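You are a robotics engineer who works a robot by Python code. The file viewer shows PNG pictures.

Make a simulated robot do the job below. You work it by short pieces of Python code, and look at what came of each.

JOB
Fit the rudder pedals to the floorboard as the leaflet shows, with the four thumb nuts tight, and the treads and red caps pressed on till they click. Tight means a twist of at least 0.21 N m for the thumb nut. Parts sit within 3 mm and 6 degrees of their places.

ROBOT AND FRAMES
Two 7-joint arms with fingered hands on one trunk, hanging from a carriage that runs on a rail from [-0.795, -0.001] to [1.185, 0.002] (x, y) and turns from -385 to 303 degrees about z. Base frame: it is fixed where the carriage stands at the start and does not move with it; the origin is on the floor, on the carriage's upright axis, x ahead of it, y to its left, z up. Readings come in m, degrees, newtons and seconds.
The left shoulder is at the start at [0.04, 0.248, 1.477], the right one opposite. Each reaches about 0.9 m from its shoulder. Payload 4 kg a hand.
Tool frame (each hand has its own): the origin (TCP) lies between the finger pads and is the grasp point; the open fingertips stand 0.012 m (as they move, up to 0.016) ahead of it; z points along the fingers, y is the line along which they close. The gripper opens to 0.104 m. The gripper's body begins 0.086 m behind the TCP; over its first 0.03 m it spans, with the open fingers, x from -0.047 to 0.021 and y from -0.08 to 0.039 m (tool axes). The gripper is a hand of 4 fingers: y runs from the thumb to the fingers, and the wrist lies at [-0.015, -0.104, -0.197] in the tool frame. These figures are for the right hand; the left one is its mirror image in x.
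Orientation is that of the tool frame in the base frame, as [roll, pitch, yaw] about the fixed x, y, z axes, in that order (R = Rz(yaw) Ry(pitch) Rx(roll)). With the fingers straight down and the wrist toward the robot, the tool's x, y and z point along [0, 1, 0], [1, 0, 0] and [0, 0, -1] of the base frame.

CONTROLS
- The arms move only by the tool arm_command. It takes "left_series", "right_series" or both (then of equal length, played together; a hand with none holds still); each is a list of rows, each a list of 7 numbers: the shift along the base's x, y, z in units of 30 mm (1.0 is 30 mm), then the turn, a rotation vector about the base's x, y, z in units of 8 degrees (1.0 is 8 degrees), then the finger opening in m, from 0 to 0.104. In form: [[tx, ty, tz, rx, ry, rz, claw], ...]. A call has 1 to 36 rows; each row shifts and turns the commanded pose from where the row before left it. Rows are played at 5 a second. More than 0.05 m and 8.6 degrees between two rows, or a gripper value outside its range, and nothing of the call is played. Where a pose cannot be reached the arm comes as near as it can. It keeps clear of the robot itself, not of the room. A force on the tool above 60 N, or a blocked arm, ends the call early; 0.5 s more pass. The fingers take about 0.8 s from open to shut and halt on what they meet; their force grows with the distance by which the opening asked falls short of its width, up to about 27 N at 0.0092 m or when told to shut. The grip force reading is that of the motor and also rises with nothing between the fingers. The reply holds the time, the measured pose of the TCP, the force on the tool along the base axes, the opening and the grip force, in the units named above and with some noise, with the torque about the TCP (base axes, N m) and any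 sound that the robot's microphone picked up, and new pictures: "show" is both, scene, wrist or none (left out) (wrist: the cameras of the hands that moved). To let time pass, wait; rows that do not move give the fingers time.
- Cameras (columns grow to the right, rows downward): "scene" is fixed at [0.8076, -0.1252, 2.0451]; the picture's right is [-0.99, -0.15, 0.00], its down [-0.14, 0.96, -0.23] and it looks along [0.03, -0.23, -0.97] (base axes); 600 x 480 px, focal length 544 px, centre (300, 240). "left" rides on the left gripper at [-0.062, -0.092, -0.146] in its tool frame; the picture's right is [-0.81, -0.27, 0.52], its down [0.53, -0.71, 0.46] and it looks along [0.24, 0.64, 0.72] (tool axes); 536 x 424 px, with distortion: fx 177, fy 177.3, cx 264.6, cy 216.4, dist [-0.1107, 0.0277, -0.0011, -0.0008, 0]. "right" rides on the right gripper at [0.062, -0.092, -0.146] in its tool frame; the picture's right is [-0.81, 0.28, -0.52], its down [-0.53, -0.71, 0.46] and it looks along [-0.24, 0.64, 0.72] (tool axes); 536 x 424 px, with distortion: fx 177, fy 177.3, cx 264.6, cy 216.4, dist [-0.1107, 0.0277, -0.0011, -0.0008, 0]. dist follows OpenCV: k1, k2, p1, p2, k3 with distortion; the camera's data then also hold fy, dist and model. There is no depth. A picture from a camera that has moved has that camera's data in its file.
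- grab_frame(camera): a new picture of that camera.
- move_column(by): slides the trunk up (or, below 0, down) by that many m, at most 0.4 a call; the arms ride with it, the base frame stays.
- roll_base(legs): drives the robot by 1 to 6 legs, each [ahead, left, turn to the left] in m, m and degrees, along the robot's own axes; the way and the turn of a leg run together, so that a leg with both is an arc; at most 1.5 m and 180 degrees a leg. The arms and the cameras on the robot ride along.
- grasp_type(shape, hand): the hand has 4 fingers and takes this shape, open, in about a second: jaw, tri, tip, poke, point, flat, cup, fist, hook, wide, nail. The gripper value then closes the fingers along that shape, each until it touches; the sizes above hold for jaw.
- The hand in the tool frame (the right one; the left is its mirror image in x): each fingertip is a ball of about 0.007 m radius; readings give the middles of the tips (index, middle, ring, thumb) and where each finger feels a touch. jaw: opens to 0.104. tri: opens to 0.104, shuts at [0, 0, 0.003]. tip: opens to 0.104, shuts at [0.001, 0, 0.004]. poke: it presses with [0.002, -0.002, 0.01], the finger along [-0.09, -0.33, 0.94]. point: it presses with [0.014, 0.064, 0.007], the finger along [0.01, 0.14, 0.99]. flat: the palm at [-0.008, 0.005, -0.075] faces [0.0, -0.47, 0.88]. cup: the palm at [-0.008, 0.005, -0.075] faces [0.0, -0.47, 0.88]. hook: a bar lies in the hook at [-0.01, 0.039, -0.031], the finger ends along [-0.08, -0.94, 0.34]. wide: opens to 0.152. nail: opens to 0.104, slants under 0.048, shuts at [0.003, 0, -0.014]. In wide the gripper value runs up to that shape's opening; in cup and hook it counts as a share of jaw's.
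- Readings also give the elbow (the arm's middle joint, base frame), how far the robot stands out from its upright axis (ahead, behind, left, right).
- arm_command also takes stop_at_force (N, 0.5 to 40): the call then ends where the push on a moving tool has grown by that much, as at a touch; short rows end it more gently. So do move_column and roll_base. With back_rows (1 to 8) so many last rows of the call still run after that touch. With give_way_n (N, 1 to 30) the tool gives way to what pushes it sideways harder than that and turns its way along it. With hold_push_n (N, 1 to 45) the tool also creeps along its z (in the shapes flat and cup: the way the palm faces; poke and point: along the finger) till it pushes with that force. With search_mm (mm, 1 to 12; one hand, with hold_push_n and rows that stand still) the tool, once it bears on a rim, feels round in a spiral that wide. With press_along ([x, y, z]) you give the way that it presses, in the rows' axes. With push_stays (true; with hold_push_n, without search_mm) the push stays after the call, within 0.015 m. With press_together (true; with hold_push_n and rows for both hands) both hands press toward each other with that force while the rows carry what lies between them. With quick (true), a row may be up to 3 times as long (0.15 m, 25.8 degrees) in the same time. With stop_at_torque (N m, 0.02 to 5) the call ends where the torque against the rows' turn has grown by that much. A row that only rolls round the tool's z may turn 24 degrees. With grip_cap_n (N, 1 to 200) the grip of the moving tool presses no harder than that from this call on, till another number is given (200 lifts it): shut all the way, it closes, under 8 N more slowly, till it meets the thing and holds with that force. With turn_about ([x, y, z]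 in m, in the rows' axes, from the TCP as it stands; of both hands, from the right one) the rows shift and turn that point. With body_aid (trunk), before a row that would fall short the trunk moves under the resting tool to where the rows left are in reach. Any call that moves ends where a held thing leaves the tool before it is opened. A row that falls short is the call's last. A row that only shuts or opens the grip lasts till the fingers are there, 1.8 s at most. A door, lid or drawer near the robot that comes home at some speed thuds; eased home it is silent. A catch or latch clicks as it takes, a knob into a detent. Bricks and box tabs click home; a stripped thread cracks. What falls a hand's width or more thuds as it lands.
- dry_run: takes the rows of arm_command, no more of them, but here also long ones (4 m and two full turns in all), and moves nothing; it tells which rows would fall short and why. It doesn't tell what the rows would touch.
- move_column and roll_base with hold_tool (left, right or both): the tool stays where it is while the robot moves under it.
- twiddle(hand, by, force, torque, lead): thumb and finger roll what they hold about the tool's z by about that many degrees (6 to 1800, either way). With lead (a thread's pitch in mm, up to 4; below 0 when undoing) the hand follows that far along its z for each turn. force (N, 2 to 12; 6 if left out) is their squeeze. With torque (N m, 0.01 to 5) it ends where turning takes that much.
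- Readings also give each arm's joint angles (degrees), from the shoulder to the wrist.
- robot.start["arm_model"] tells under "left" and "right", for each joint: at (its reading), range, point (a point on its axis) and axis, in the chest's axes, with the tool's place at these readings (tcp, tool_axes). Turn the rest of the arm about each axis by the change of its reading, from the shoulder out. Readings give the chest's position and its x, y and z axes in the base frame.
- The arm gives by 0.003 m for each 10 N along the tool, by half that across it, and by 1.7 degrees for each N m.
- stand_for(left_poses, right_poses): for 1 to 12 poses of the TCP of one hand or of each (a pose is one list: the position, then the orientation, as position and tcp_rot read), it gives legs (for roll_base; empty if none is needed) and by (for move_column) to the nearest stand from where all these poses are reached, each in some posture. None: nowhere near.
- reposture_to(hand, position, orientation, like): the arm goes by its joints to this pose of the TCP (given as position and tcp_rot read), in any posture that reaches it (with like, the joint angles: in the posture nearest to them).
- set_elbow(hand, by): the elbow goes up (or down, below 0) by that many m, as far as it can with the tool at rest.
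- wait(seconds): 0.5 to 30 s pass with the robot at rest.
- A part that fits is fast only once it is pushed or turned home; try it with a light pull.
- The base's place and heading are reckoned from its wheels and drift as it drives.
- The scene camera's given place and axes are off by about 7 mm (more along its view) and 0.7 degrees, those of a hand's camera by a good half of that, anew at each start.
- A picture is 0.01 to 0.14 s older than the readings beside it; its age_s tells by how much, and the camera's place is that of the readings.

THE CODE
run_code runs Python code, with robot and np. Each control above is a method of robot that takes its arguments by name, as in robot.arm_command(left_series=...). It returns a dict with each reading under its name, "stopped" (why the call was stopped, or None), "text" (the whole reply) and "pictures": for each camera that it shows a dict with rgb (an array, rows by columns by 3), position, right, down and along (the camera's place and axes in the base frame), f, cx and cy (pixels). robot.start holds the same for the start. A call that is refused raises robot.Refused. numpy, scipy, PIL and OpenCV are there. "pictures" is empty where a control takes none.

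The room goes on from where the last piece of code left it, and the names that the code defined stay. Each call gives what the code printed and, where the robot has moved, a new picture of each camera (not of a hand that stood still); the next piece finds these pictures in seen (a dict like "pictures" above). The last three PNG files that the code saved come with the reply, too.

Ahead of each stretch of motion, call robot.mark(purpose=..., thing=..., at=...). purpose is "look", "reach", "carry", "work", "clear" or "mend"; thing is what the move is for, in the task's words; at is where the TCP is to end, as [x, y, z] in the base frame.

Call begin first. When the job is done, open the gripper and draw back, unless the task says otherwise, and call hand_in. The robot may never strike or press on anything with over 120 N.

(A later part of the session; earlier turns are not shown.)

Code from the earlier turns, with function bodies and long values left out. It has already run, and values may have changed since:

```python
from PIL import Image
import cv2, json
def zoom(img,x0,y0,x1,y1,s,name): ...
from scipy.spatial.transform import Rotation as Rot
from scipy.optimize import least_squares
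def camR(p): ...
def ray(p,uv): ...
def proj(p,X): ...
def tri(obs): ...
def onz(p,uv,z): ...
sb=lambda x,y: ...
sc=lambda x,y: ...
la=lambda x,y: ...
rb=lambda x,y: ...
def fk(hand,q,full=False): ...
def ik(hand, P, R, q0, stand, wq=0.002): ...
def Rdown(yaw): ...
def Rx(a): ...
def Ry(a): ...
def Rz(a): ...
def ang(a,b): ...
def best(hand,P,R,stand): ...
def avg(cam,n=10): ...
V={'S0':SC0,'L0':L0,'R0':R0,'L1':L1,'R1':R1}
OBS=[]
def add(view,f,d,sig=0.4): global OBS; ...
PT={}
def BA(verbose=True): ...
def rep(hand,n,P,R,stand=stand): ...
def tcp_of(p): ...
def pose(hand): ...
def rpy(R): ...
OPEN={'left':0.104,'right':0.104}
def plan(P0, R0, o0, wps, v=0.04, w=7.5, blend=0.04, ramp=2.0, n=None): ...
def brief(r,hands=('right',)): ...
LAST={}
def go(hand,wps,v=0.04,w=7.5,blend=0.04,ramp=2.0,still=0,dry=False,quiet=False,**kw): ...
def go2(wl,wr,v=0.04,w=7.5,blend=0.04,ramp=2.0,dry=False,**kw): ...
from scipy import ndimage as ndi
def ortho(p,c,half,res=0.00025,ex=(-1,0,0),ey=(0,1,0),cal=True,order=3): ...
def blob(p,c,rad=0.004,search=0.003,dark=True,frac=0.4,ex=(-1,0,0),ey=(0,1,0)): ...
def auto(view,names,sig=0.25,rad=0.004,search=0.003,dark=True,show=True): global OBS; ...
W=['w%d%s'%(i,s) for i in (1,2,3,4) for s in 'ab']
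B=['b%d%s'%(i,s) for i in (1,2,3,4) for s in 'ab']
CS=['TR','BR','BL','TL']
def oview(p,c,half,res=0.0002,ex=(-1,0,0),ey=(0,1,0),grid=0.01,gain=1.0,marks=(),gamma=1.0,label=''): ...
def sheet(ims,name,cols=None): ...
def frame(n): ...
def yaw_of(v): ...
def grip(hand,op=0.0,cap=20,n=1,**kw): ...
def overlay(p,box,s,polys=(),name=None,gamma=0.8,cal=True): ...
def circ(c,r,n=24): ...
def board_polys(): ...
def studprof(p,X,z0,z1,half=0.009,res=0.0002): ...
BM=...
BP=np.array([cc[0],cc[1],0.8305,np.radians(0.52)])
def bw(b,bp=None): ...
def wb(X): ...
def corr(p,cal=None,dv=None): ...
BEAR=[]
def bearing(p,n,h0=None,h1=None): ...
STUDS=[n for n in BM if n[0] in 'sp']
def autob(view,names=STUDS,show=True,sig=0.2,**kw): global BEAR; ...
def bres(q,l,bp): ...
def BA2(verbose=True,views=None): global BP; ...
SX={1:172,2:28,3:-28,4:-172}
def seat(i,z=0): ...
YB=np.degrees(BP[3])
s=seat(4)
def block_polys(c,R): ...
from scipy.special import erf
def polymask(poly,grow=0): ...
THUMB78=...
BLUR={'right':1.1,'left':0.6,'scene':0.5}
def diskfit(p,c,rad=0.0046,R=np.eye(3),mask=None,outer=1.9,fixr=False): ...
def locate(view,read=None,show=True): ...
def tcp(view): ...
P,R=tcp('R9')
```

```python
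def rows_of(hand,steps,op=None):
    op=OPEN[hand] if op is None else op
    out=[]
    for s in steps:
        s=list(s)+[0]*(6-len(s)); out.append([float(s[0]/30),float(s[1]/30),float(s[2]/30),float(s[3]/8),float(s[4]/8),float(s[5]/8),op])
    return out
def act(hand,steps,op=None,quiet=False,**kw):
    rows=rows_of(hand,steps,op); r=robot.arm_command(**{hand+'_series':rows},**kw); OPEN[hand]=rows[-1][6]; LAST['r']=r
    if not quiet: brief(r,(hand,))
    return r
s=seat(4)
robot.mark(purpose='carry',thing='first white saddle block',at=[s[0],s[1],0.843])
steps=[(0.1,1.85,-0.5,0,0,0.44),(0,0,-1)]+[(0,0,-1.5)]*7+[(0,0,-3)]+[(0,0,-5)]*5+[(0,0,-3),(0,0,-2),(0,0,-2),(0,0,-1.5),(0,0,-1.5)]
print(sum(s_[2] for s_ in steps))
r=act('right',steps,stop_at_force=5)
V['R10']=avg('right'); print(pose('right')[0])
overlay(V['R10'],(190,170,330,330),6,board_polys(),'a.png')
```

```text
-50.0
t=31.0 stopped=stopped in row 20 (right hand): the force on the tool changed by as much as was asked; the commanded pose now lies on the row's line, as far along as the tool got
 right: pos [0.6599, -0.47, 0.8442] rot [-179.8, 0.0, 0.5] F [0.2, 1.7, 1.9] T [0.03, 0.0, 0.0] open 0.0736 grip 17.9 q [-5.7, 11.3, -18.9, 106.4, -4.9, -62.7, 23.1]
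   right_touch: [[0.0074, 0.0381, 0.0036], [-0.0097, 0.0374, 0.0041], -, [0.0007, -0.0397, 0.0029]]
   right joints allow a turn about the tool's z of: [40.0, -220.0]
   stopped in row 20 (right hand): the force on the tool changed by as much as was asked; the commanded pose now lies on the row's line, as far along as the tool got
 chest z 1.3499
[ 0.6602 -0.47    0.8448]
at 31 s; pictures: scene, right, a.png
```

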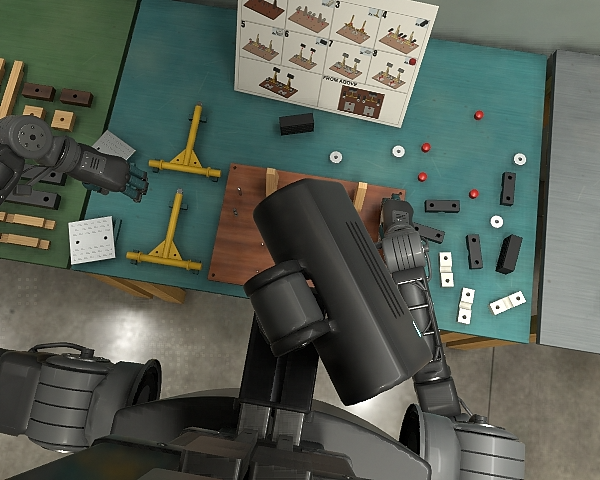

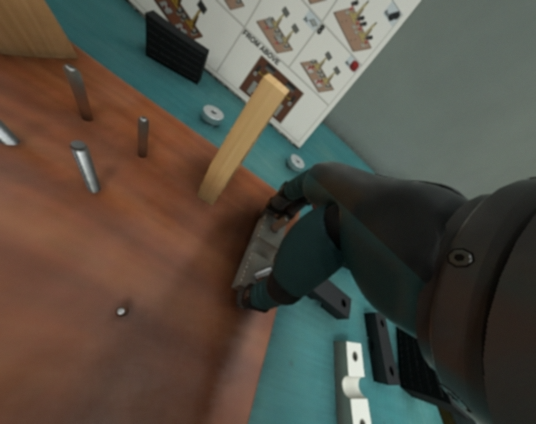

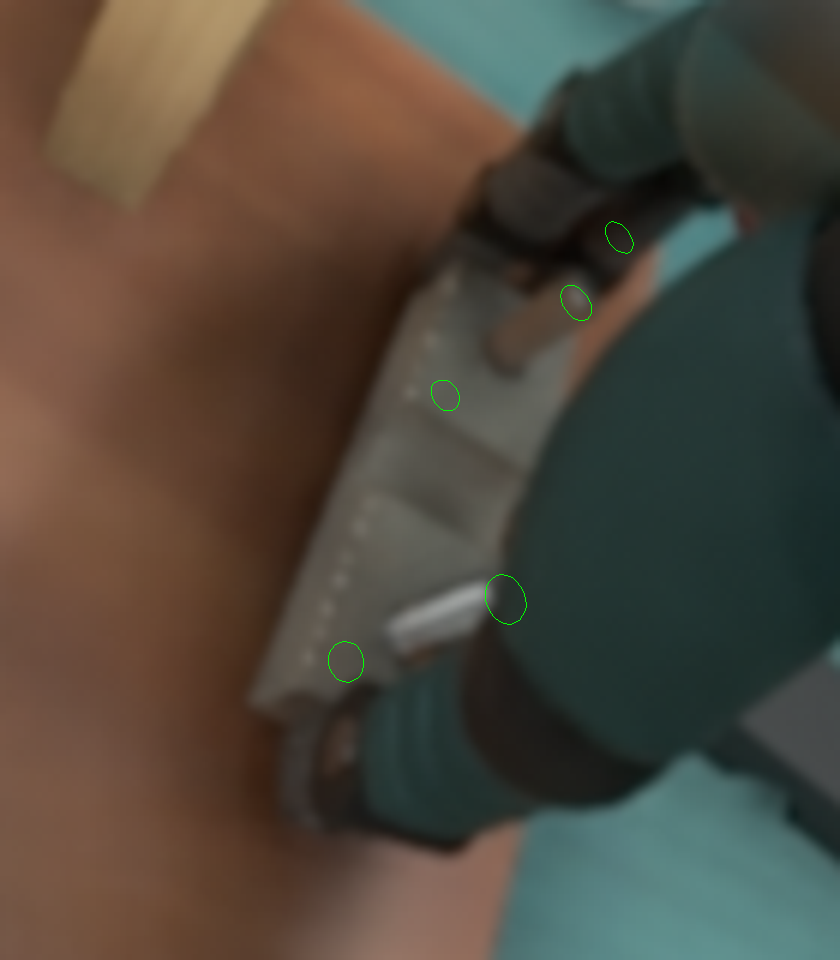

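```python
LIVE=set(W+B)-{'w1a','w1b'}
COVER={1:0,2:0,3:0,4:0}; COVER[4]=1
NV=[10]
def visible(view,n,mask):
    uv=proj(corr(V[view]),PT[n]); q=corr(V[view])
    if (PT[n]-q['position'])@q['along']<0.05: return False
    if not(12<uv[0]<524 and 12<uv[1]<412): return False
    return not mask[int(uv[1]),int(uv[0])]
HANDM={'right':polymask([(225,330),(228,280),(255,215),(265,190),(310,155),(370,160),(470,185),(536,170),(536,424),(480,424),(410,330),(340,275),(300,305),(255,330)],8),
 'left':polymask([(0,160),(60,170),(110,190),(170,170),(220,160),(270,200),(275,250),(300,295),(300,325),(255,315),(200,270),(150,310),(100,380),(50,424),(0,424)],8)}
def look(hand='right',n=10,skip=(),show=True):
    NV[0]+=1; name=hand[0].upper()+str(NV[0]); V[name]=avg(hand,n)
    q=corr(V[name]); 
    cand=[k for k in list(LIVE)+CS if k not in skip and visible(name,k,HANDM[hand]) and np.linalg.norm(PT[k]-q['position'])<0.42]
    auto(name,cand,0.25,show=False)
    for k in STUDS:
        if k[0]=='s':
            cv_=COVER[int(k[1])]
            if cv_>=2: continue
            if visible(name,k,HANDM[hand]): autob(name,[k],False,0.25,h0=0.020 if cv_ else None)
        elif k not in skip and k not in HIDDEN and visible(name,k,HANDM[hand]): autob(name,[k],False,0.4)
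    locate(name,LAST['r'][hand+'_position'],show)
    return name
HIDDEN=set()
def measure_block(view,n,z=0.8363,mask=None):
    H=[]
    for s_ in 'ab':
        c0=np.r_[PT[n+s_][:2],z]; h=diskfit(V[view],c0,mask=mask); H.append(h)
        print(n+s_,np.round((h[0]-c0)[:2]*1000,1),np.round(h[1:],2))
    return H[0][0],H[1][0]
robot.mark(purpose='clear',thing='first white saddle block',at=[0.66,-0.47,0.895])
grip('right',0.088,18)
c=(PT['w2a']+PT['w2b'])/2; yw=yaw_of(PT['w2a']-PT['w2b']); P,R=pose('right'); print(c,yw)
robot.mark(purpose='reach',thing='second white saddle block',at=[c[0],c[1],0.8335])
r=go('right',[([P[0],P[1],0.903],None,None),([c[0]+0.03,c[1]-0.015,0.90],Rdown(yw),None),([c[0],c[1],0.866],None,None)],v=0.035,blend=0.02)
v=look(skip=['w2a','w2b']); a,b=measure_block(v,'w2'); print(np.linalg.norm(a-b),(a+b)/2,yaw_of(a-b),tcp(v)[0])
sheet([oview(V[v],c,(0.06,0.07),0.0002,gamma=0.7,marks=[a,b])],'a.png')
```

```text
t=32.2 stopped=None
 right: pos [0.6599, -0.4698, 0.8437] rot [-179.9, 0.0, 0.5] F [-0.7, -0.2, 0.2] T [0.04, 0.03, 0.01] open 0.088 grip 0.1 q [-5.8, 11.3, -18.9, 106.4, -5.0, -62.6, 23.2]
   left_mean force: [0.15, 0.11, -0.27]
   right_mean force: [0.19, -0.13, 0.63]
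   right joints allow a turn about the tool's z of: [40.0, -220.0]
 chest z 1.3499
[[0.0094, 0.0513, 0.0039], [-0.0084, 0.0524, 0.0038], [-0.0254, -0.007, -0.0567], [-0.0004, -0.0516, 0.0025]]
[ 0.5105 -0.3946  0.8363] 10.079533609203242
t=34.5 stopped=None
 right: pos [0.5103, -0.3956, 0.8685] rot [179.8, 0.0, 10.1] F [0.3, 0.8, 0.9] T [0.01, 0.03, -0.04] open 0.0878 grip 0.0 q [-24.7, 33.3, -0.4, 119.1, 25.6, -53.1, 6.9]
   right joints allow a turn about the tool's z of: [80.0, -210.0]
 chest z 1.3506
R11 dv [-0.24 -0.48 -0.28] [ 0.03 -0.01  0.01] sd [0.19 0.15 0.16] res {'w3a': [0.1, 0.0], 'w4a': [-0.1, -0.3], 'w3b': [0.0, -0.1], 'b1a': [-0.0, 0.2], 'b2a': [-0.1, 0.2], 'w4b': [0.0, -0.1], 'TR': [0.1, 0.1], 'BR': [-0.3, 0.1]} {'pinR1': -0.3, 's3f': -0.0, 's3b': -0.1}
w2a [ 0.2 -0.1] [  8.37 -52.8    0.09]
w2b [0.6 0.5] [  8.6  -42.26   0.17]
0.052489044893777724 [ 0.5109 -0.3944  0.8363] 9.566123930784732 [ 0.5104 -0.3954  0.8681]
at 34 s; pictures: scene, right, a.png
```

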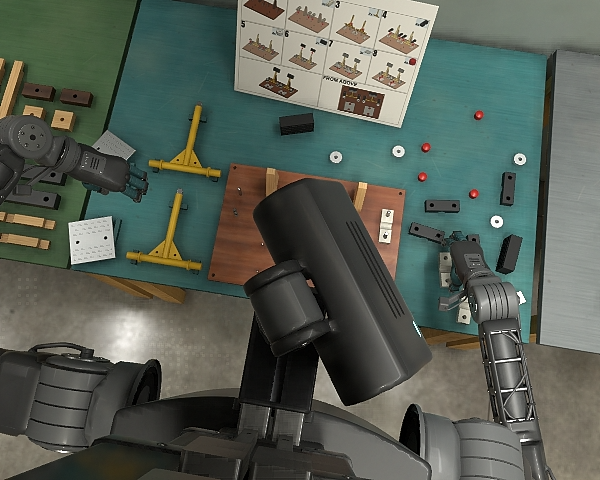

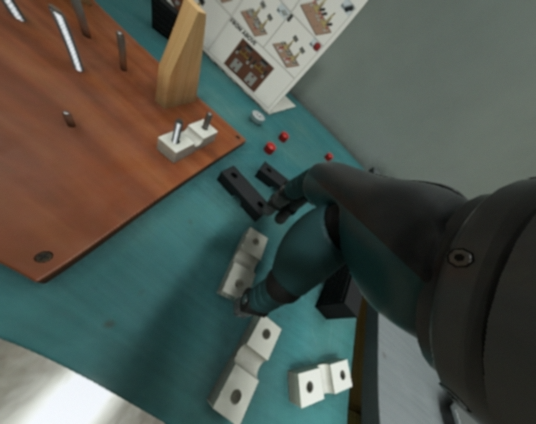

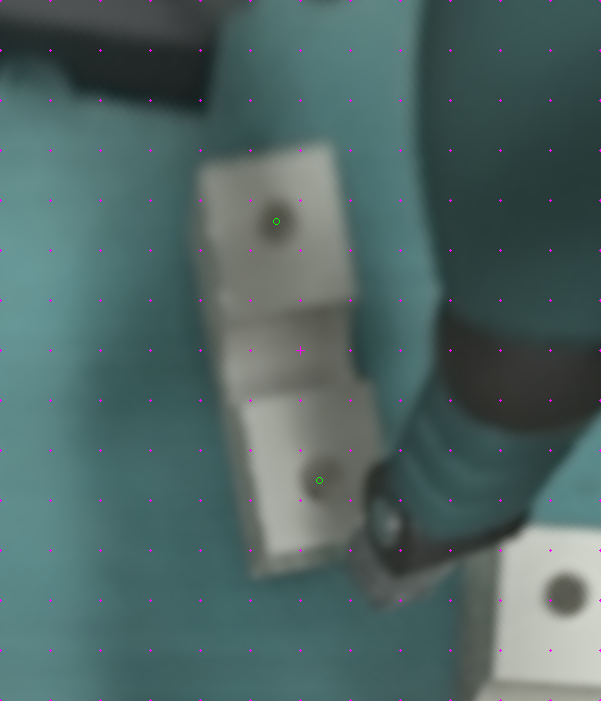

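```python
def go(hand,wps,v=0.04,w=7.5,blend=0.04,ramp=2.0,still=0,dry=False,quiet=False,start=None,**kw):
    if start is None:
        P0,R0_=pose(hand)
        if 'r' in LAST and np.linalg.norm(P0-LAST['r'][hand+'_position'])<0.004: P0=(P0+np.array(LAST['r'][hand+'_position']))/2
    else: P0,R0_=tcp(start)
    rows=plan(P0,R0_,OPEN[hand],wps,v,w,blend,ramp)
    rows+=[[0,0,0,0,0,0,rows[-1][6]]]*still
    if dry:
        print(len(rows),robot.dry_run(**{hand+'_series':rows})['text']); return
    r=robot.arm_command(**{hand+'_series':rows},**kw); OPEN[hand]=rows[-1][6]; LAST['r']=r
    if not quiet: brief(r,(hand,))
    return r
def take_block(n,view,c,yw,z=0.8335):
    r=go('right',[([c[0],c[1],z+0.018],Rdown(yw),None),([c[0],c[1],z],None,None)],v=0.005,w=2,ramp=0.5,blend=0.004,start=view,stop_at_force=4)
    assert r['stopped'] is None or r['right_position'][2]<z+0.001
    r=grip('right',0.06,18)
    assert 0.072<r['right_opening']<0.079 and r['right_gripper_force']>14
    LIVE.discard(n+'a'); LIVE.discard(n+'b')
    return 0.8363-r['right_position'][2]
def inhand(v,zt,i,mask=THUMB78):
    P,R=tcp(v); res={}
    for z in (-zt,):
        H=[diskfit(V[v],P+R@[0,y,z],R=R,mask=mask) for y in (0.026,-0.026)]
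        print('in tool',[(np.round(R.T@(h[0]-P)*1000,2).tolist(),np.round(h[1:],2).tolist()) for h in H],'spacing',round(np.linalg.norm(H[0][0]-H[1][0])*1000,2))
    a,b=wb(H[0][0]),wb(H[1][0]); m=(a+b)/2
    d=np.array([SX[i],-42.2])-m[:2]; dy=-yaw_of(a-b)
    print('holes on board',a.round(2),b.round(2),'-> shift',d.round(2),'turn',round(dy,2),'tcp',P,rpy(R))
    sheet([overlay(V[v],(190,170,330,330),5,[]),overlay(V[v],(190,170,330,330),5,block_polys((H[0][0]+H[1][0])/2,Rz(yaw_of(H[0][0]-H[1][0])-rpy(R)[2])@R))],'a.png')
    return d,dy,m[2]
c=(PT['w2a']+PT['w2b'])/2+[0.0002,0.0001,0]
zt=take_block('w2',v,c,10.0); print(zt)
P,R=pose('right'); s=seat(3)
robot.mark(purpose='carry',thing='second white saddle block',at=[s[0],s[1],0.844])
r=go('right',[(P+[0.01,0,0.068],None,None),([0.72,-0.395,0.905],Rdown(YB),None),([s[0],-0.41,0.903],None,None),([s[0],s[1],0.900],None,None),([s[0],s[1],0.891],None,None)],v=0.035,blend=0.03)
v=look(n=16); d,dy,h=inhand(v,zt+0.0003,3)
```

```text
t=36.6 stopped=None
 right: pos [0.5104, -0.3941, 0.8322] rot [179.9, -0.1, 9.6] F [0.2, 0.1, 0.3] T [-0.03, 0.02, 0.0] open 0.0878 grip 0.0 q [-24.2, 31.4, -2.5, 114.0, 23.7, -48.7, 6.0]
   right joints allow a turn about the tool's z of: [70.0, -210.0]
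 chest z 1.3506
t=37.7 stopped=None
 right: pos [0.5105, -0.394, 0.8322] rot [179.9, -0.1, 9.6] F [-0.4, -0.7, 0.3] T [0.01, -0.02, 0.02] open 0.0742 grip 18.2 q [-24.3, 31.4, -2.5, 114.0, 23.7, -48.6, 6.0]
   left_mean force: [0.13, 0.06, -0.2]
   right_mean force: [0.08, 0.01, 0.0]
   right_touch: [[0.0078, 0.0395, 0.0038], [-0.0095, 0.0391, 0.0049], -, [0.0, -0.0399, 0.0023]]
   right joints allow a turn about the tool's z of: [70.0, -210.0]
 chest z 1.3506
[[0.0079, 0.044, 0.0034], [-0.0085, 0.0446, 0.0044], [-0.0255, -0.0063, -0.0603], [0.0004, -0.0434, 0.0026]]
0.0040999999999999925
t=41.2 stopped=None
 right: pos [0.8031, -0.4698, 0.8914] rot [-179.8, 0.0, 0.6] F [0.1, -0.5, -1.0] T [-0.01, -0.01, 0.0] open 0.0736 grip 17.7 q [14.1, 13.0, -48.1, 102.9, -8.5, -78.0, 50.0]
   right_touch: [[0.0095, 0.0394, 0.0043], [-0.0081, 0.0388, 0.0039], -, [-0.0006, -0.0385, 0.0035]]
   right joints allow a turn about the tool's z of: [50.0, -230.0]
 chest z 1.3499
R12 dv [0.26 0.21 0.76] [ 0.   -0.02  0.02] sd [0.29 0.2  0.25] res {'b1a': [0.0, 0.2], 'b1b': [0.0, -0.0], 'TL': [-0.1, -0.1]} {'pinL1': -0.5, 's1f': 0.3, 's1b': -0.2, 's2f': -0.4, 's2b': 0.6}
in tool [([1.11, 26.03, -4.4], [8.41, -56.87, 0.07]), ([0.93, -25.57, -4.4], [8.86, -57.22, 0.09])] spacing 51.6
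holes on board [-25.89 -67.92  65.55] [-26.45 -16.33  65.75] -> shift [-1.83 -0.08] turn -0.62 tcp [ 0.805  -0.4691  0.8916] [-179.78   -0.1     0.64]
at 41 s; pictures: scene, right, a.png
```

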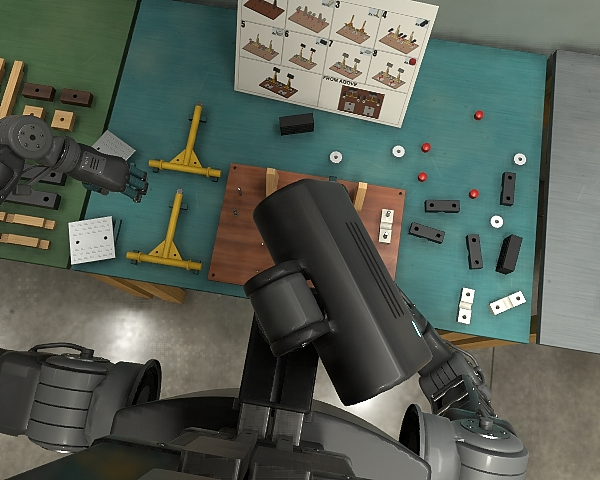

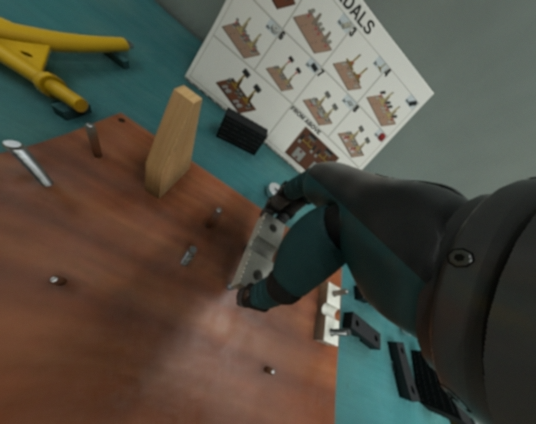

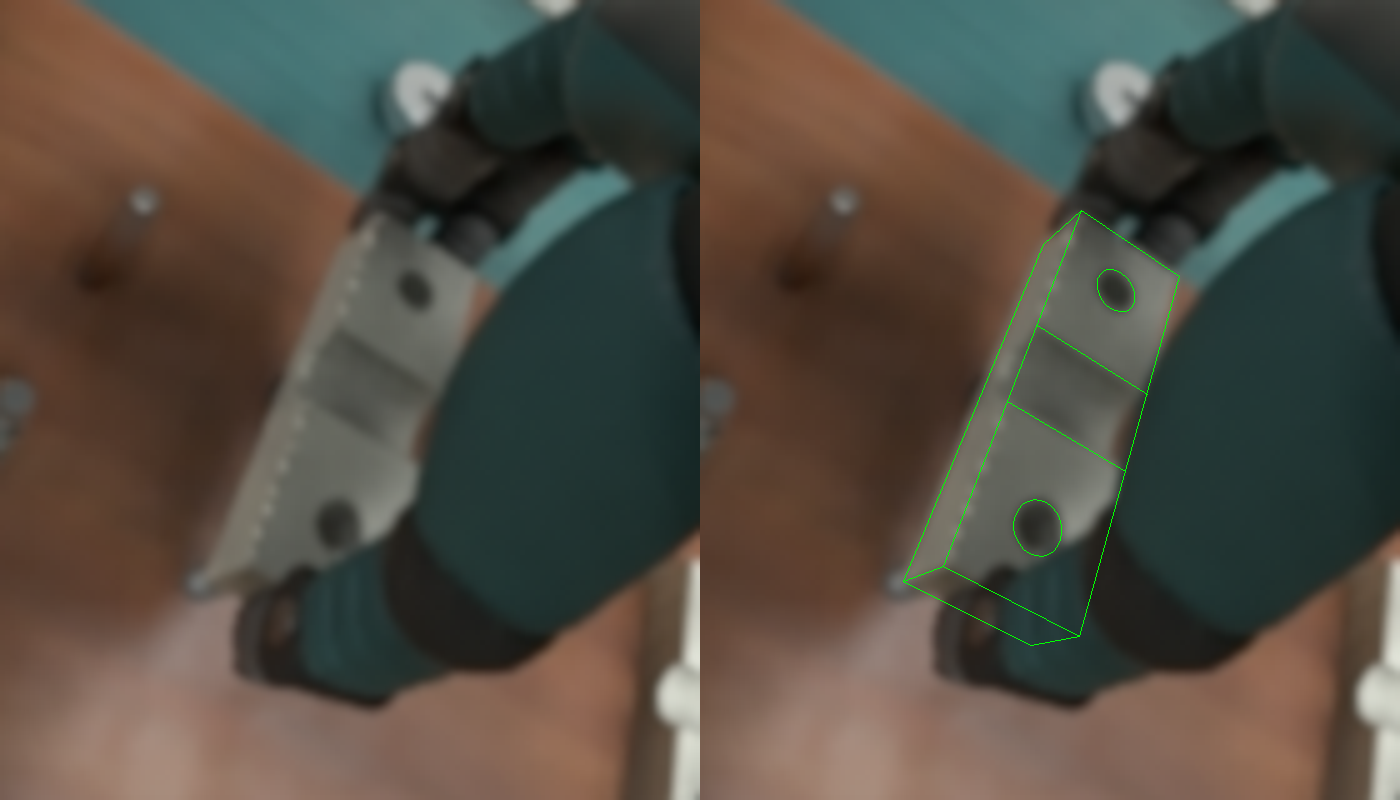

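```python
def board_polys():
    out=[]
    for n in STUDS:
        r_=0.003 if n[0]=='p' else 0.004
        out+=[circ(PT[n],r_),circ([PT[n][0],PT[n][1],BP[2]],r_)]
    for n in CS: out.append(circ(PT[n],0.004))
    out.append(bw(np.array([[210,y,0] for y in np.linspace(-141,141,30)]+[[x,141,0] for x in np.linspace(210,-210,30)]+[[-210,y,0] for y in np.linspace(141,-141,30)]+[[x,-141,0] for x in np.linspace(-210,210,30)])))
    return out
overlay(V[v],(0,100,370,400),4.5,board_polys(),'b.png')
print([(o[1],o[4]) for o in BEAR if o[0]==v])
ims=[]
for n in ('s2f','s2b','s1f','s1b','pinL1','pinR1','s4f','s4b'):
    im,_,_=studprof(V[v],PT[n],0.825,0.885,0.011,0.0002)
    ch=np.clip((im[...,0]-im[...,2])*2.5,0,255)
    im[:,55]=[0,255,0]
    ims.append(Image.fromarray(np.clip(np.concatenate([im*1.5,np.repeat(ch[...,None],3,2)],1),0,255).astype(np.uint8)))
sheet(ims,'a.png',8)
```

```text
[('pinL1', np.float64(0.005499999999999949)), ('s1f', np.float64(0.020000000000000018)), ('s1b', np.float64(0.0210754716981133)), ('s2f', np.float64(0.020000000000000018)), ('s2b', np.float64(0.02410000000000001))]
at 41 s; pictures: b.png, a.png
```

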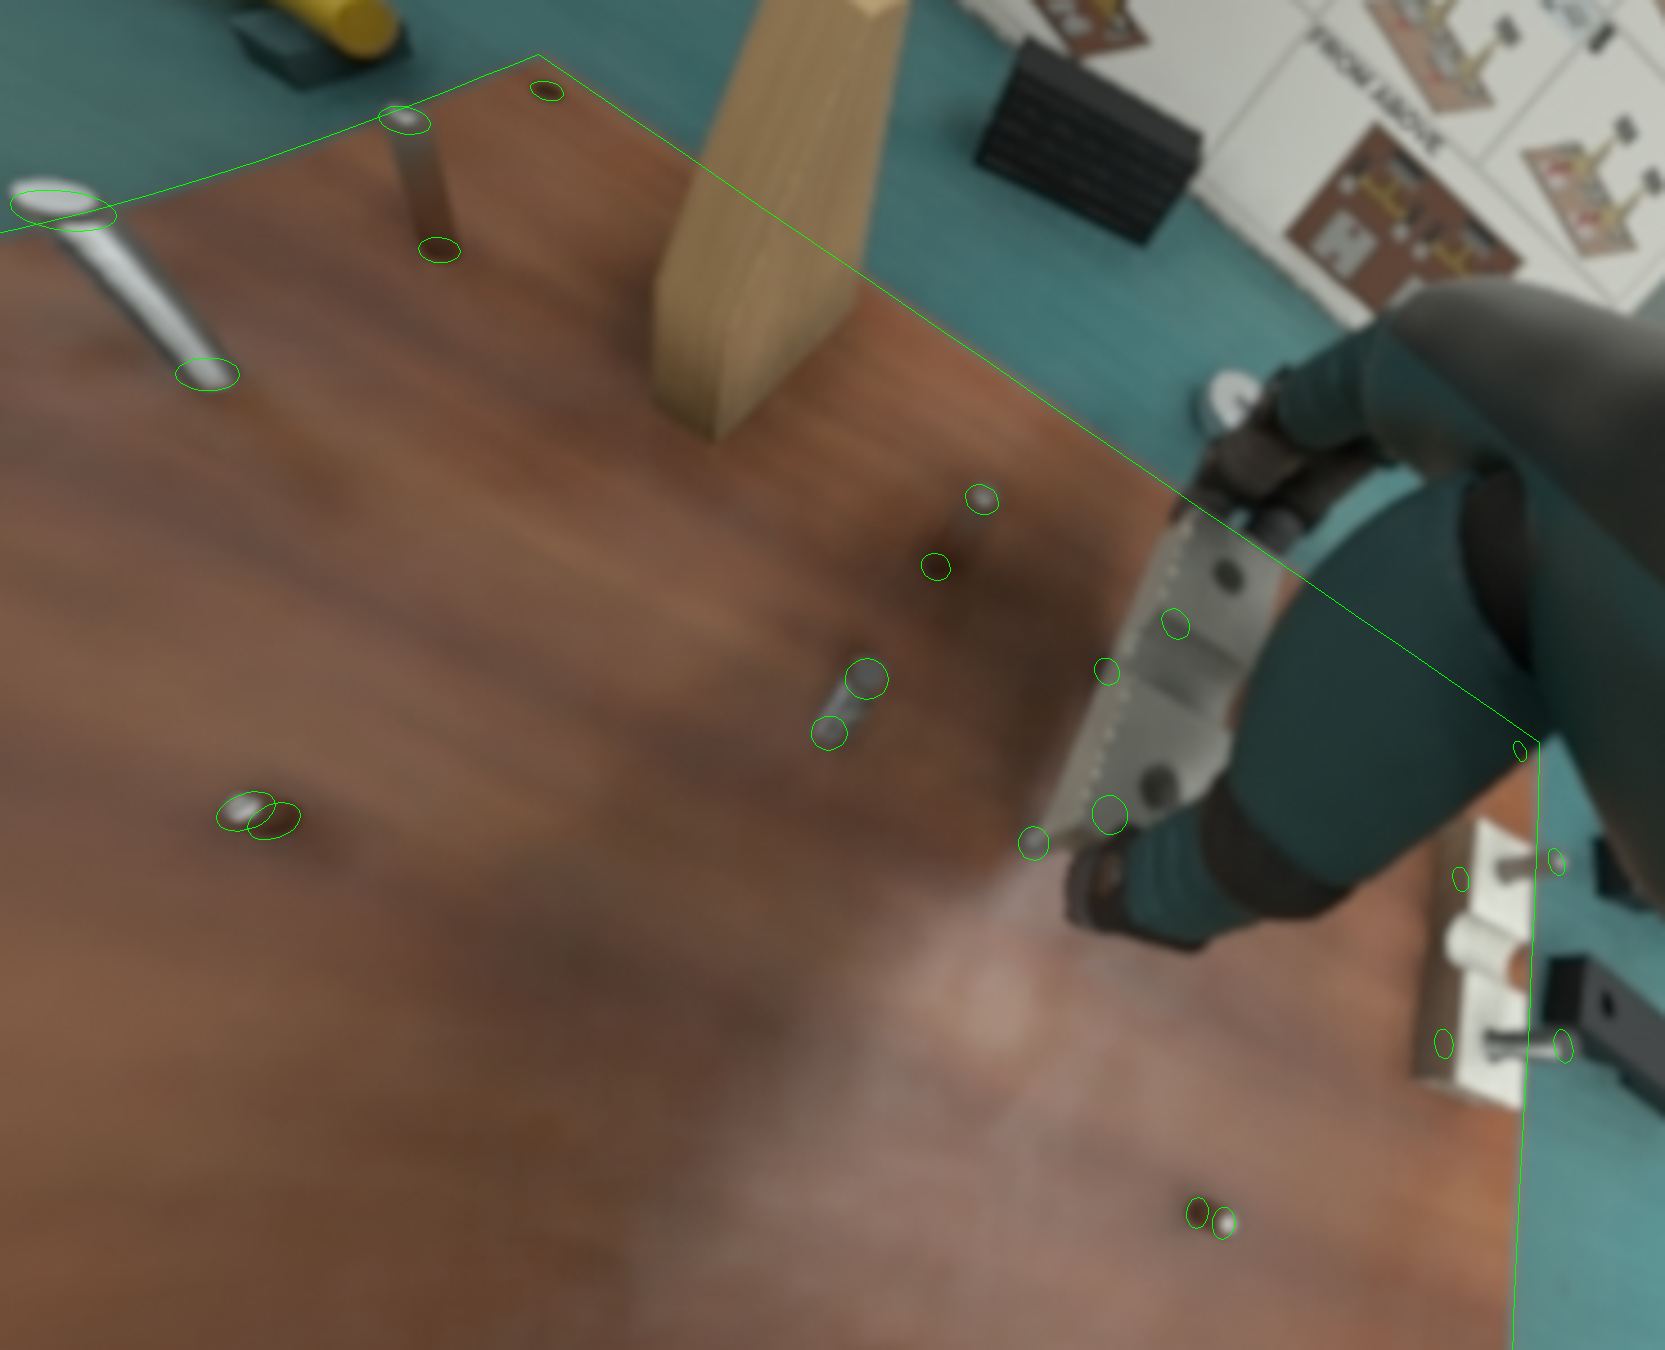

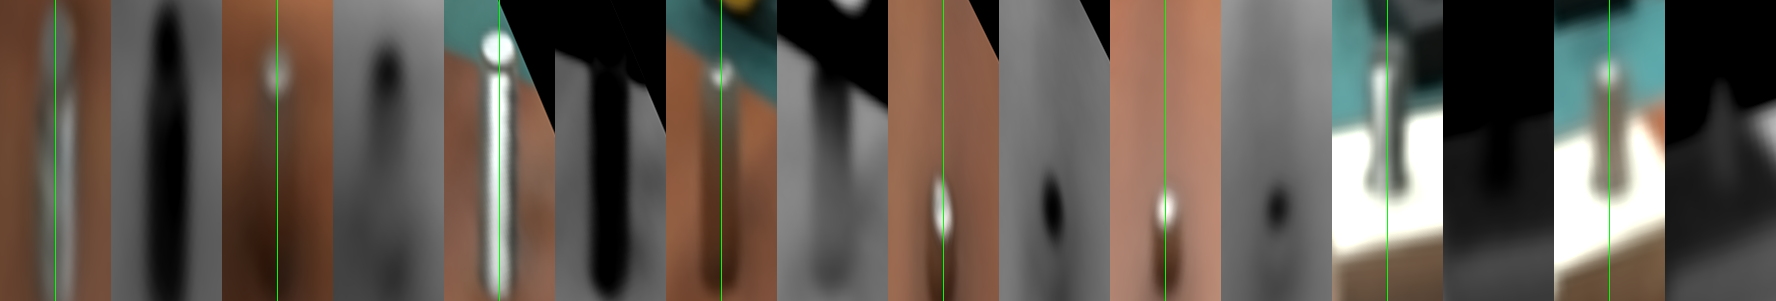

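```python
for i in SX: BM['s%df'%i]=(SX[i],-16.2,43.8); PT['s%df'%i]=bw(BM['s%df'%i])
def insert(d,dy,total,slow=11,force=5,first=2.0):
    rest=total-first-slow-6; n=int(np.ceil(rest/5))
    steps=[(d[0],d[1],-first/2,0,0,dy),(0,0,-first/2)]+[(0,0,-slow/7)]*7+[(0,0,-rest/n)]*n+[(0,0,-2.5),(0,0,-2),(0,0,-1.5),(0,0,-1.5),(0,0,-1.5)]
    return act('right',steps,stop_at_force=force)
s=seat(3)
robot.mark(purpose='carry',thing='second white saddle block',at=[s[0],s[1],0.843])
r=insert((-1.6,0.15),-0.6,48.3,first=3)
```

```text
t=45.7 stopped=stopped in row 20 (right hand): the force on the tool changed by as much as was asked; the commanded pose now lies on the row's line, as far along as the tool got
 right: pos [0.8037, -0.4699, 0.8449] rot [-179.9, 0.0, -0.3] F [-0.5, 0.7, 1.2] T [0.01, 0.03, 0.01] open 0.0728 grip 18.7 q [13.0, 12.7, -49.4, 96.2, -10.8, -71.5, 53.4]
   right_touch: [[0.0091, 0.0396, 0.0035], [-0.0091, 0.0391, 0.0037], -, [-0.0002, -0.0389, 0.003]]
   right joints allow a turn about the tool's z of: [50.0, -220.0]
   stopped in row 20 (right hand): the force on the tool changed by as much as was asked; the commanded pose now lies on the row's line, as far along as the tool got
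 chest z 1.3499
at 46 s; pictures: scene, right
```

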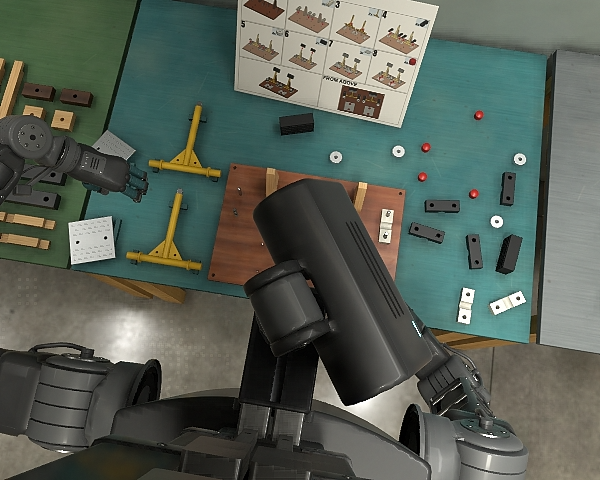

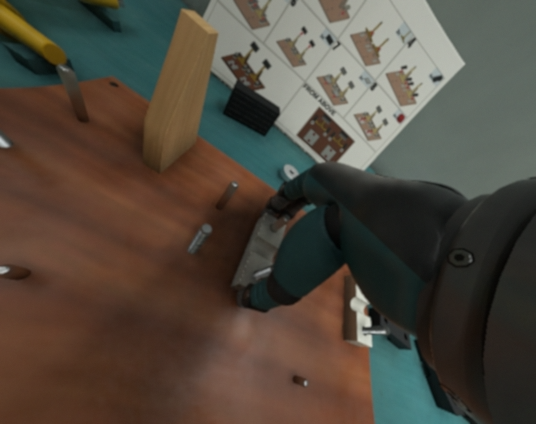

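```python
def go(hand,wps,v=0.04,w=7.5,blend=0.04,ramp=2.0,still=0,dry=False,quiet=False,start=None,check=True,**kw):
    if start is None:
        P0,R0_=pose(hand)
        if 'r' in LAST and np.linalg.norm(P0-LAST['r'][hand+'_position'])<0.004: P0=(P0+np.array(LAST['r'][hand+'_position']))/2
    else: P0,R0_=tcp(start)
    rows=plan(P0,R0_,OPEN[hand],wps,v,w,blend,ramp)
    rows+=[[0,0,0,0,0,0,rows[-1][6]]]*still
    if dry or check:
        t=robot.dry_run(**{hand+'_series':rows})['text']
        if dry: print(len(rows),t); return
        if 'every row is in reach' not in t: raise RuntimeError(t)
    r=robot.arm_command(**{hand+'_series':rows},**kw); OPEN[hand]=rows[-1][6]; LAST['r']=r
    if not quiet: brief(r,(hand,))
    return r
def release(hand,op,thing):
    P,R=pose(hand); robot.mark(purpose='clear',thing=thing,at=[float(P[0]),float(P[1]),float(P[2])])
    r=robot.arm_command(**{hand+'_series':[[0,0,0,0,0,0,op]]}); OPEN[hand]=op; LAST['r']=r
    print('released',r[hand+'_position'],r[hand+'_opening'],r[hand+'_force'],[l for l in r['text'].split('\n') if 'sound' in l or 'touch' in l])
    return r
COVER[3]=1
release('right',0.088,'second white saddle block')
c=(PT['w3a']+PT['w3b'])/2; yw=yaw_of(PT['w3a']-PT['w3b']); P,R=pose('right'); print(c,yw)
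robot.mark(purpose='reach',thing='third white saddle block',at=[c[0],c[1],0.8335])
r=go('right',[([P[0],P[1],0.90],None,None),([0.795,-0.40,0.903],None,None),([c[0]+0.05,c[1]-0.012,0.89],Rdown(yw),None),([c[0],c[1],0.865],None,None)],v=0.04,blend=0.025)
v=look(skip=['w3a','w3b']); a,b=measure_block(v,'w3'); print(np.linalg.norm(a-b),(a+b)/2,yaw_of(a-b),tcp(v)[0])
```

```text
released [0.8032, -0.47, 0.8446] 0.0885 [-0.4, -0.5, -0.2] []
[ 0.4589 -0.3198  0.8362] -3.8102263797533142
t=50.1 stopped=None
 right: pos [0.46, -0.3206, 0.8647] rot [179.8, -0.1, -4.0] F [0.0, 0.1, -1.0] T [-0.04, -0.01, 0.02] open 0.0885 grip 0.1 q [-43.2, 76.4, -10.0, 126.6, -1.5, -41.0, 80.8]
   right joints allow a turn about the tool's z of: [130.0, -80.0]
 chest z 1.3505
R13 dv [-1.16 -0.6  -0.49] [ 0.   -0.01 -0.02] sd [0.26 0.22 0.27] res {'b1a': [0.0, 0.1], 'b2a': [-0.0, 0.1], 'b1b': [0.0, -0.1], 'b2b': [-0.0, 0.0], 'TR': [0.2, -0.0], 'BR': [-0.0, -0.1]} {}
w3a [0. 0.] [  7.86 -33.5    0.14]
w3b [-8.7 -6. ] [11.6  11.5   0.42]
0.046116596711320026 [ 0.4546 -0.3228  0.8363] 6.536732258189905 [ 0.4606 -0.3206  0.8654]
at 50 s; pictures: scene, right
```

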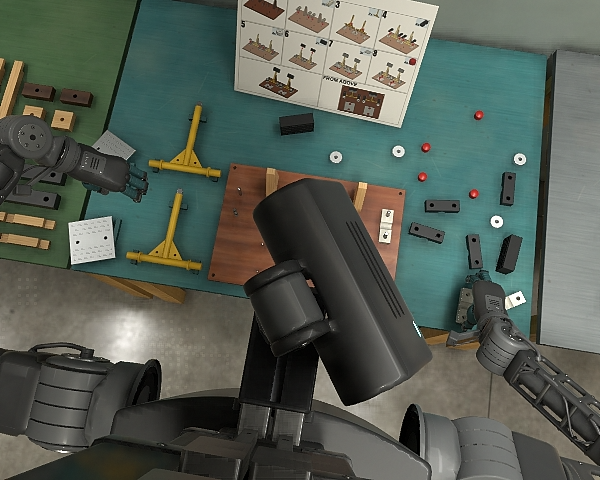

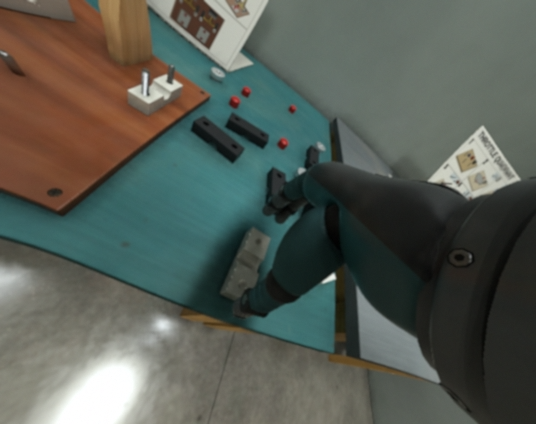

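```python
zt=take_block('w3',v,c,yw,0.834); print(zt)
P,R=pose('right'); s=seat(2)
robot.mark(purpose='carry',thing='third white saddle block',at=[s[0],s[1],0.844])
r=go('right',[(P+[0.015,-0.005,0.055],None,None),([0.72,-0.385,0.905],Rdown(YB),None),([s[0]-0.01,-0.41,0.903],None,None),([s[0],s[1],0.900],None,None),([s[0],s[1],0.890],None,None)],v=0.04,blend=0.03)
v=look(n=16); d,dy,h=inhand(v,zt+0.0003,2)
overlay(V[v],(0,100,370,400),4,board_polys(),'b.png')
```

```text
t=51.8 stopped=None
 right: pos [0.4584, -0.3185, 0.8321] rot [179.9, 0.0, -4.0] F [0.9, 0.7, -0.1] T [0.02, 0.0, -0.01] open 0.0885 grip 0.0 q [-37.0, 69.5, -16.1, 121.2, -3.0, -38.9, 75.8]
   right joints allow a turn about the tool's z of: [140.0, -30.0]
 chest z 1.3504
t=52.9 stopped=None
 right: pos [0.4583, -0.3185, 0.8323] rot [179.8, 0.0, -4.0] F [-0.1, 0.9, 0.2] T [0.01, 0.0, 0.02] open 0.0747 grip 17.7 q [-37.1, 69.6, -16.1, 121.2, -3.0, -38.9, 75.8]
   left_mean force: [0.25, 0.11, -0.41]
   right_mean force: [-0.01, -0.35, 0.0]
   right_touch: [[0.0078, 0.039, 0.0041], [-0.0085, 0.0389, 0.0035], -, [-0.0007, -0.0392, 0.0024]]
   right joints allow a turn about the tool's z of: [140.0, -30.0]
 chest z 1.3504
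[[0.0078, 0.0444, 0.0042], [-0.0098, 0.0432, 0.0041], [-0.0249, -0.0067, -0.0606], [-0.0008, -0.0443, 0.0033]]
0.0040000000000000036
t=56.4 stopped=None
 right: pos [0.8588, -0.4695, 0.889] rot [-179.7, 0.1, 0.2] F [-1.1, 1.6, 0.4] T [0.09, 0.0, -0.02] open 0.0739 grip 17.9 q [16.5, 5.2, -51.4, 95.8, -12.8, -79.2, 52.5]
   right_touch: [[0.0092, 0.0391, 0.0036], [-0.0094, 0.0393, 0.0046], -, [-0.0001, -0.0385, 0.0031]]
   right joints allow a turn about the tool's z of: [30.0, -220.0]
 chest z 1.3503
R14 dv [-0.08  0.86 -0.92] [ 0.01  0.   -0.01] sd [0.27 0.2  0.3 ] res {'b1a': [0.0, -0.1], 'TL': [-0.2, -0.0]} {'pinR1': -0.4, 'pinL1': 0.0, 's1f': 0.1, 's1b': -0.3}
in tool [([1.2, 26.0, -4.3], [8.35, -57.61, 0.06]), ([1.07, -25.56, -4.3], [8.71, -63.03, 0.08])] spacing 51.55
holes on board [ 27.67 -68.29  63.26] [ 27.51 -16.74  63.51] -> shift [0.41 0.31] turn -0.18 tcp [ 0.8587 -0.4693  0.8895] [-179.73    0.18    0.25]
at 56 s; pictures: scene, right, a.png, b.png
```

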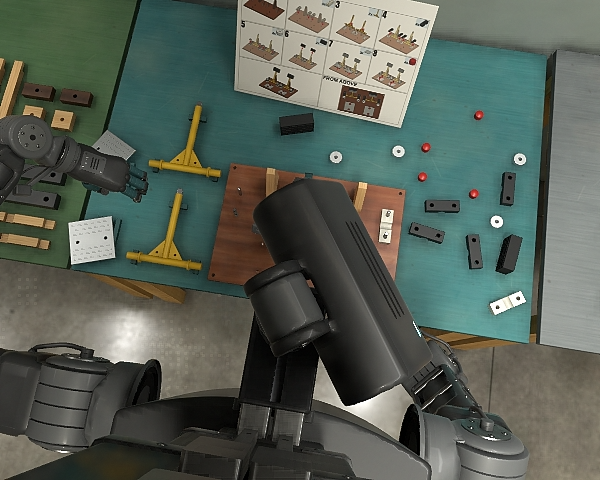

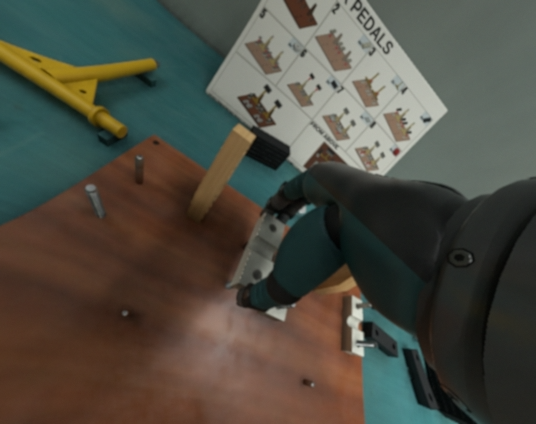

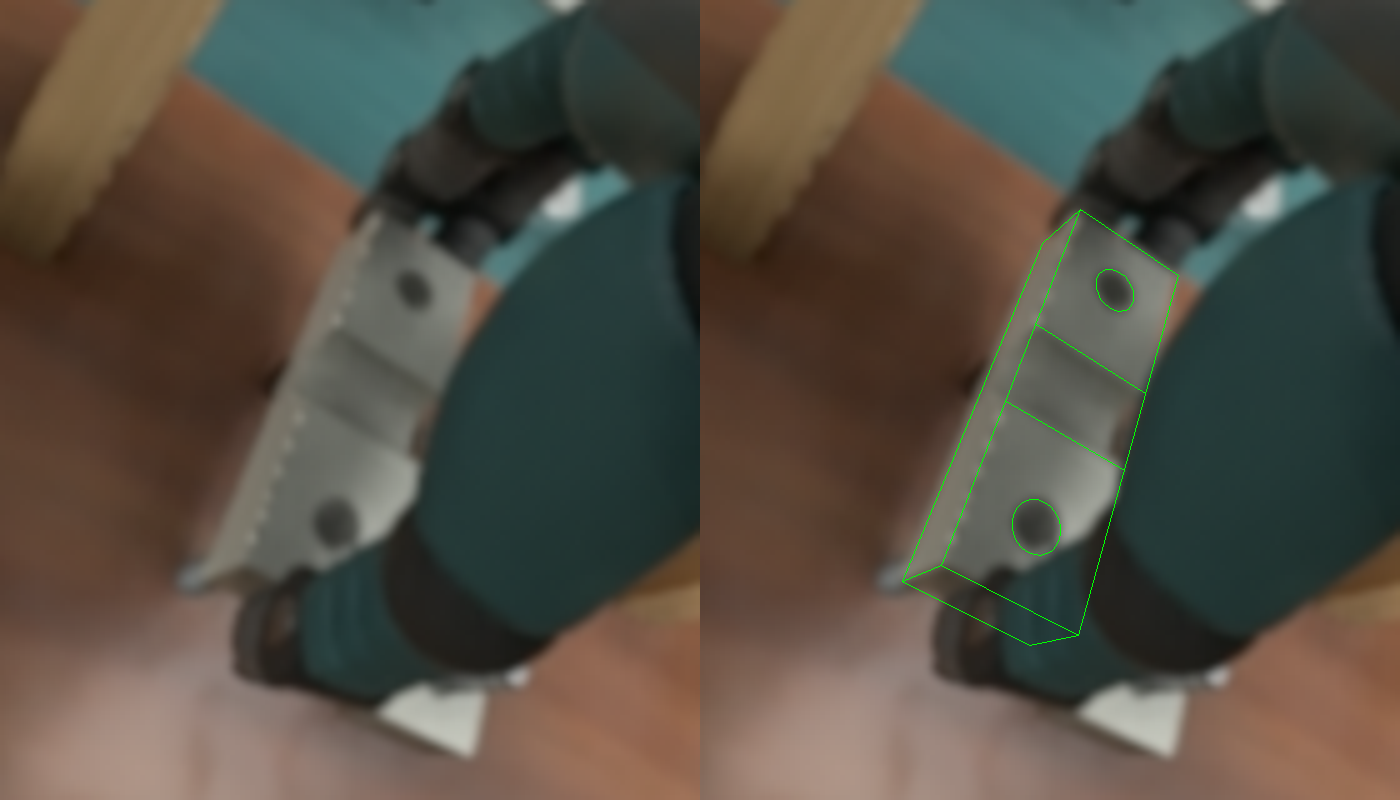

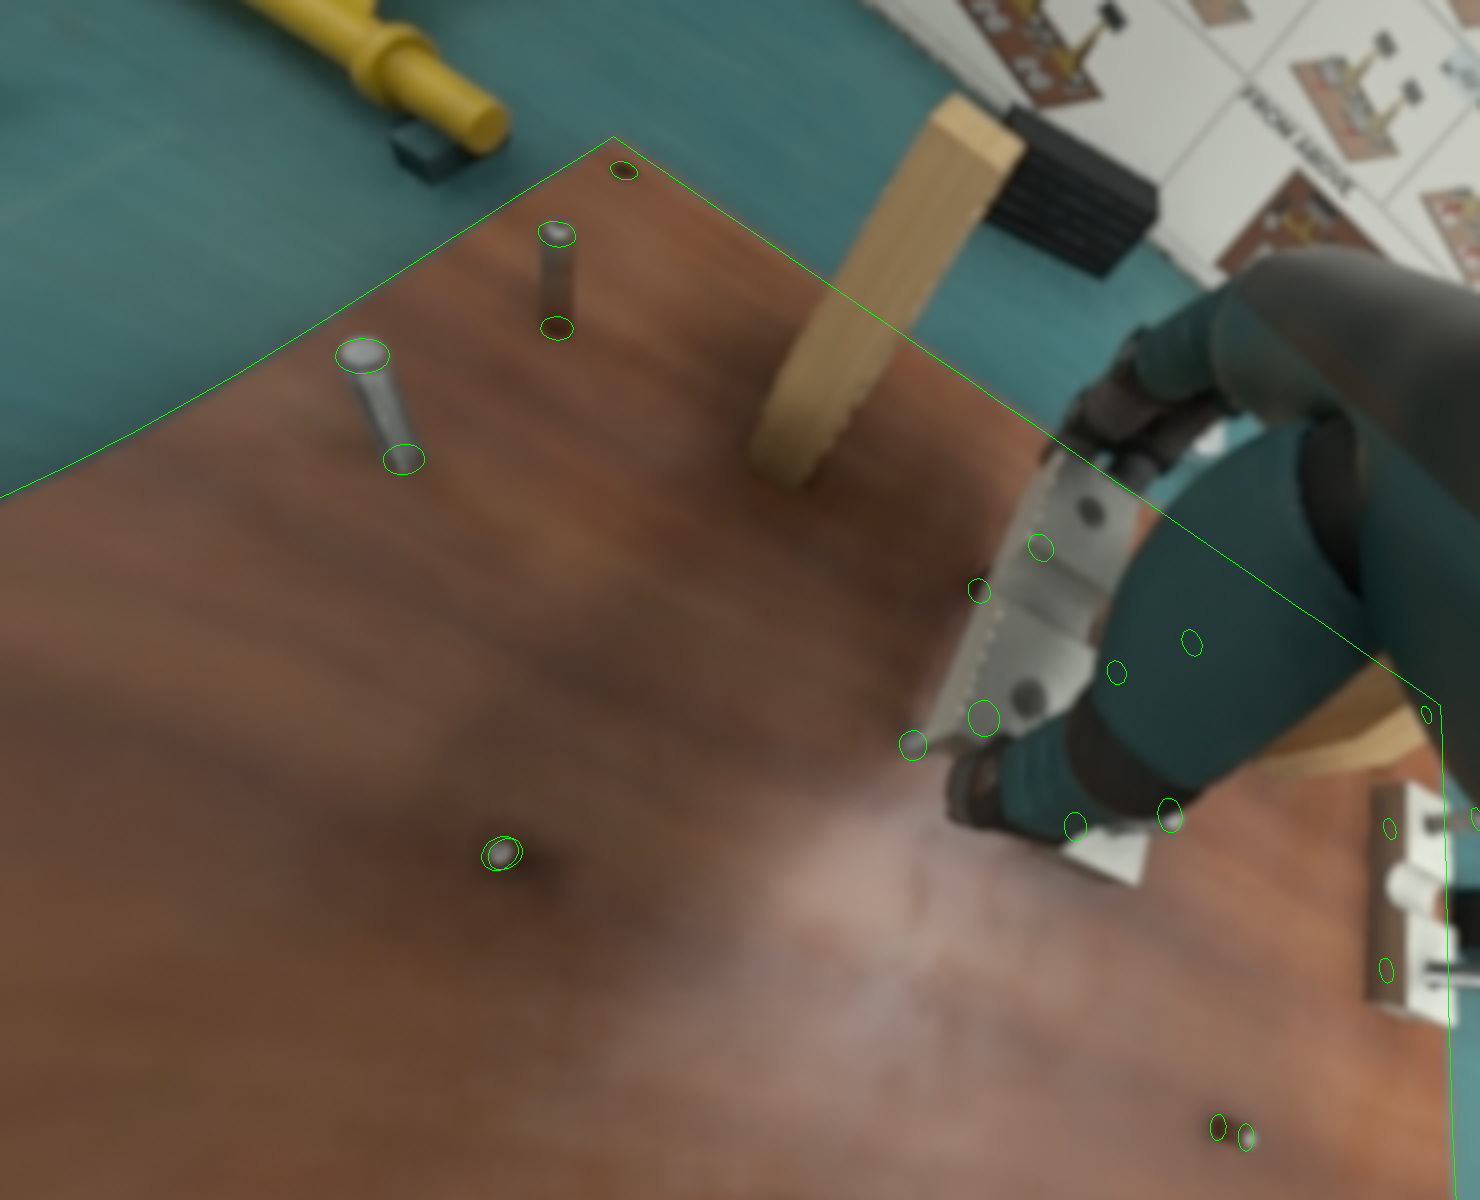

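```python
s=seat(2)
robot.mark(purpose='carry',thing='third white saddle block',at=[s[0],s[1],0.843])
r=insert((0.5,0.4),-0.18,46.0,first=1.5)
```

```text
t=61.1 stopped=stopped in row 20 (right hand): the force on the tool changed by as much as was asked; the commanded pose now lies on the row's line, as far along as the tool got
 right: pos [0.8598, -0.4685, 0.8448] rot [-179.8, 0.1, 0.2] F [-0.5, 0.1, 0.7] T [-0.02, 0.0, 0.0] open 0.0731 grip 18.1 q [15.2, 4.7, -52.2, 89.3, -14.8, -72.6, 55.0]
   right_touch: [[0.0091, 0.0377, 0.0044], [-0.0088, 0.0379, 0.0038], -, [-0.0004, -0.0403, 0.0029]]
   right joints allow a turn about the tool's z of: [30.0, -160.0]
   stopped in row 20 (right hand): the force on the tool changed by as much as was asked; the commanded pose now lies on the row's line, as far along as the tool got
 chest z 1.3502
at 61 s; pictures: scene, right
```

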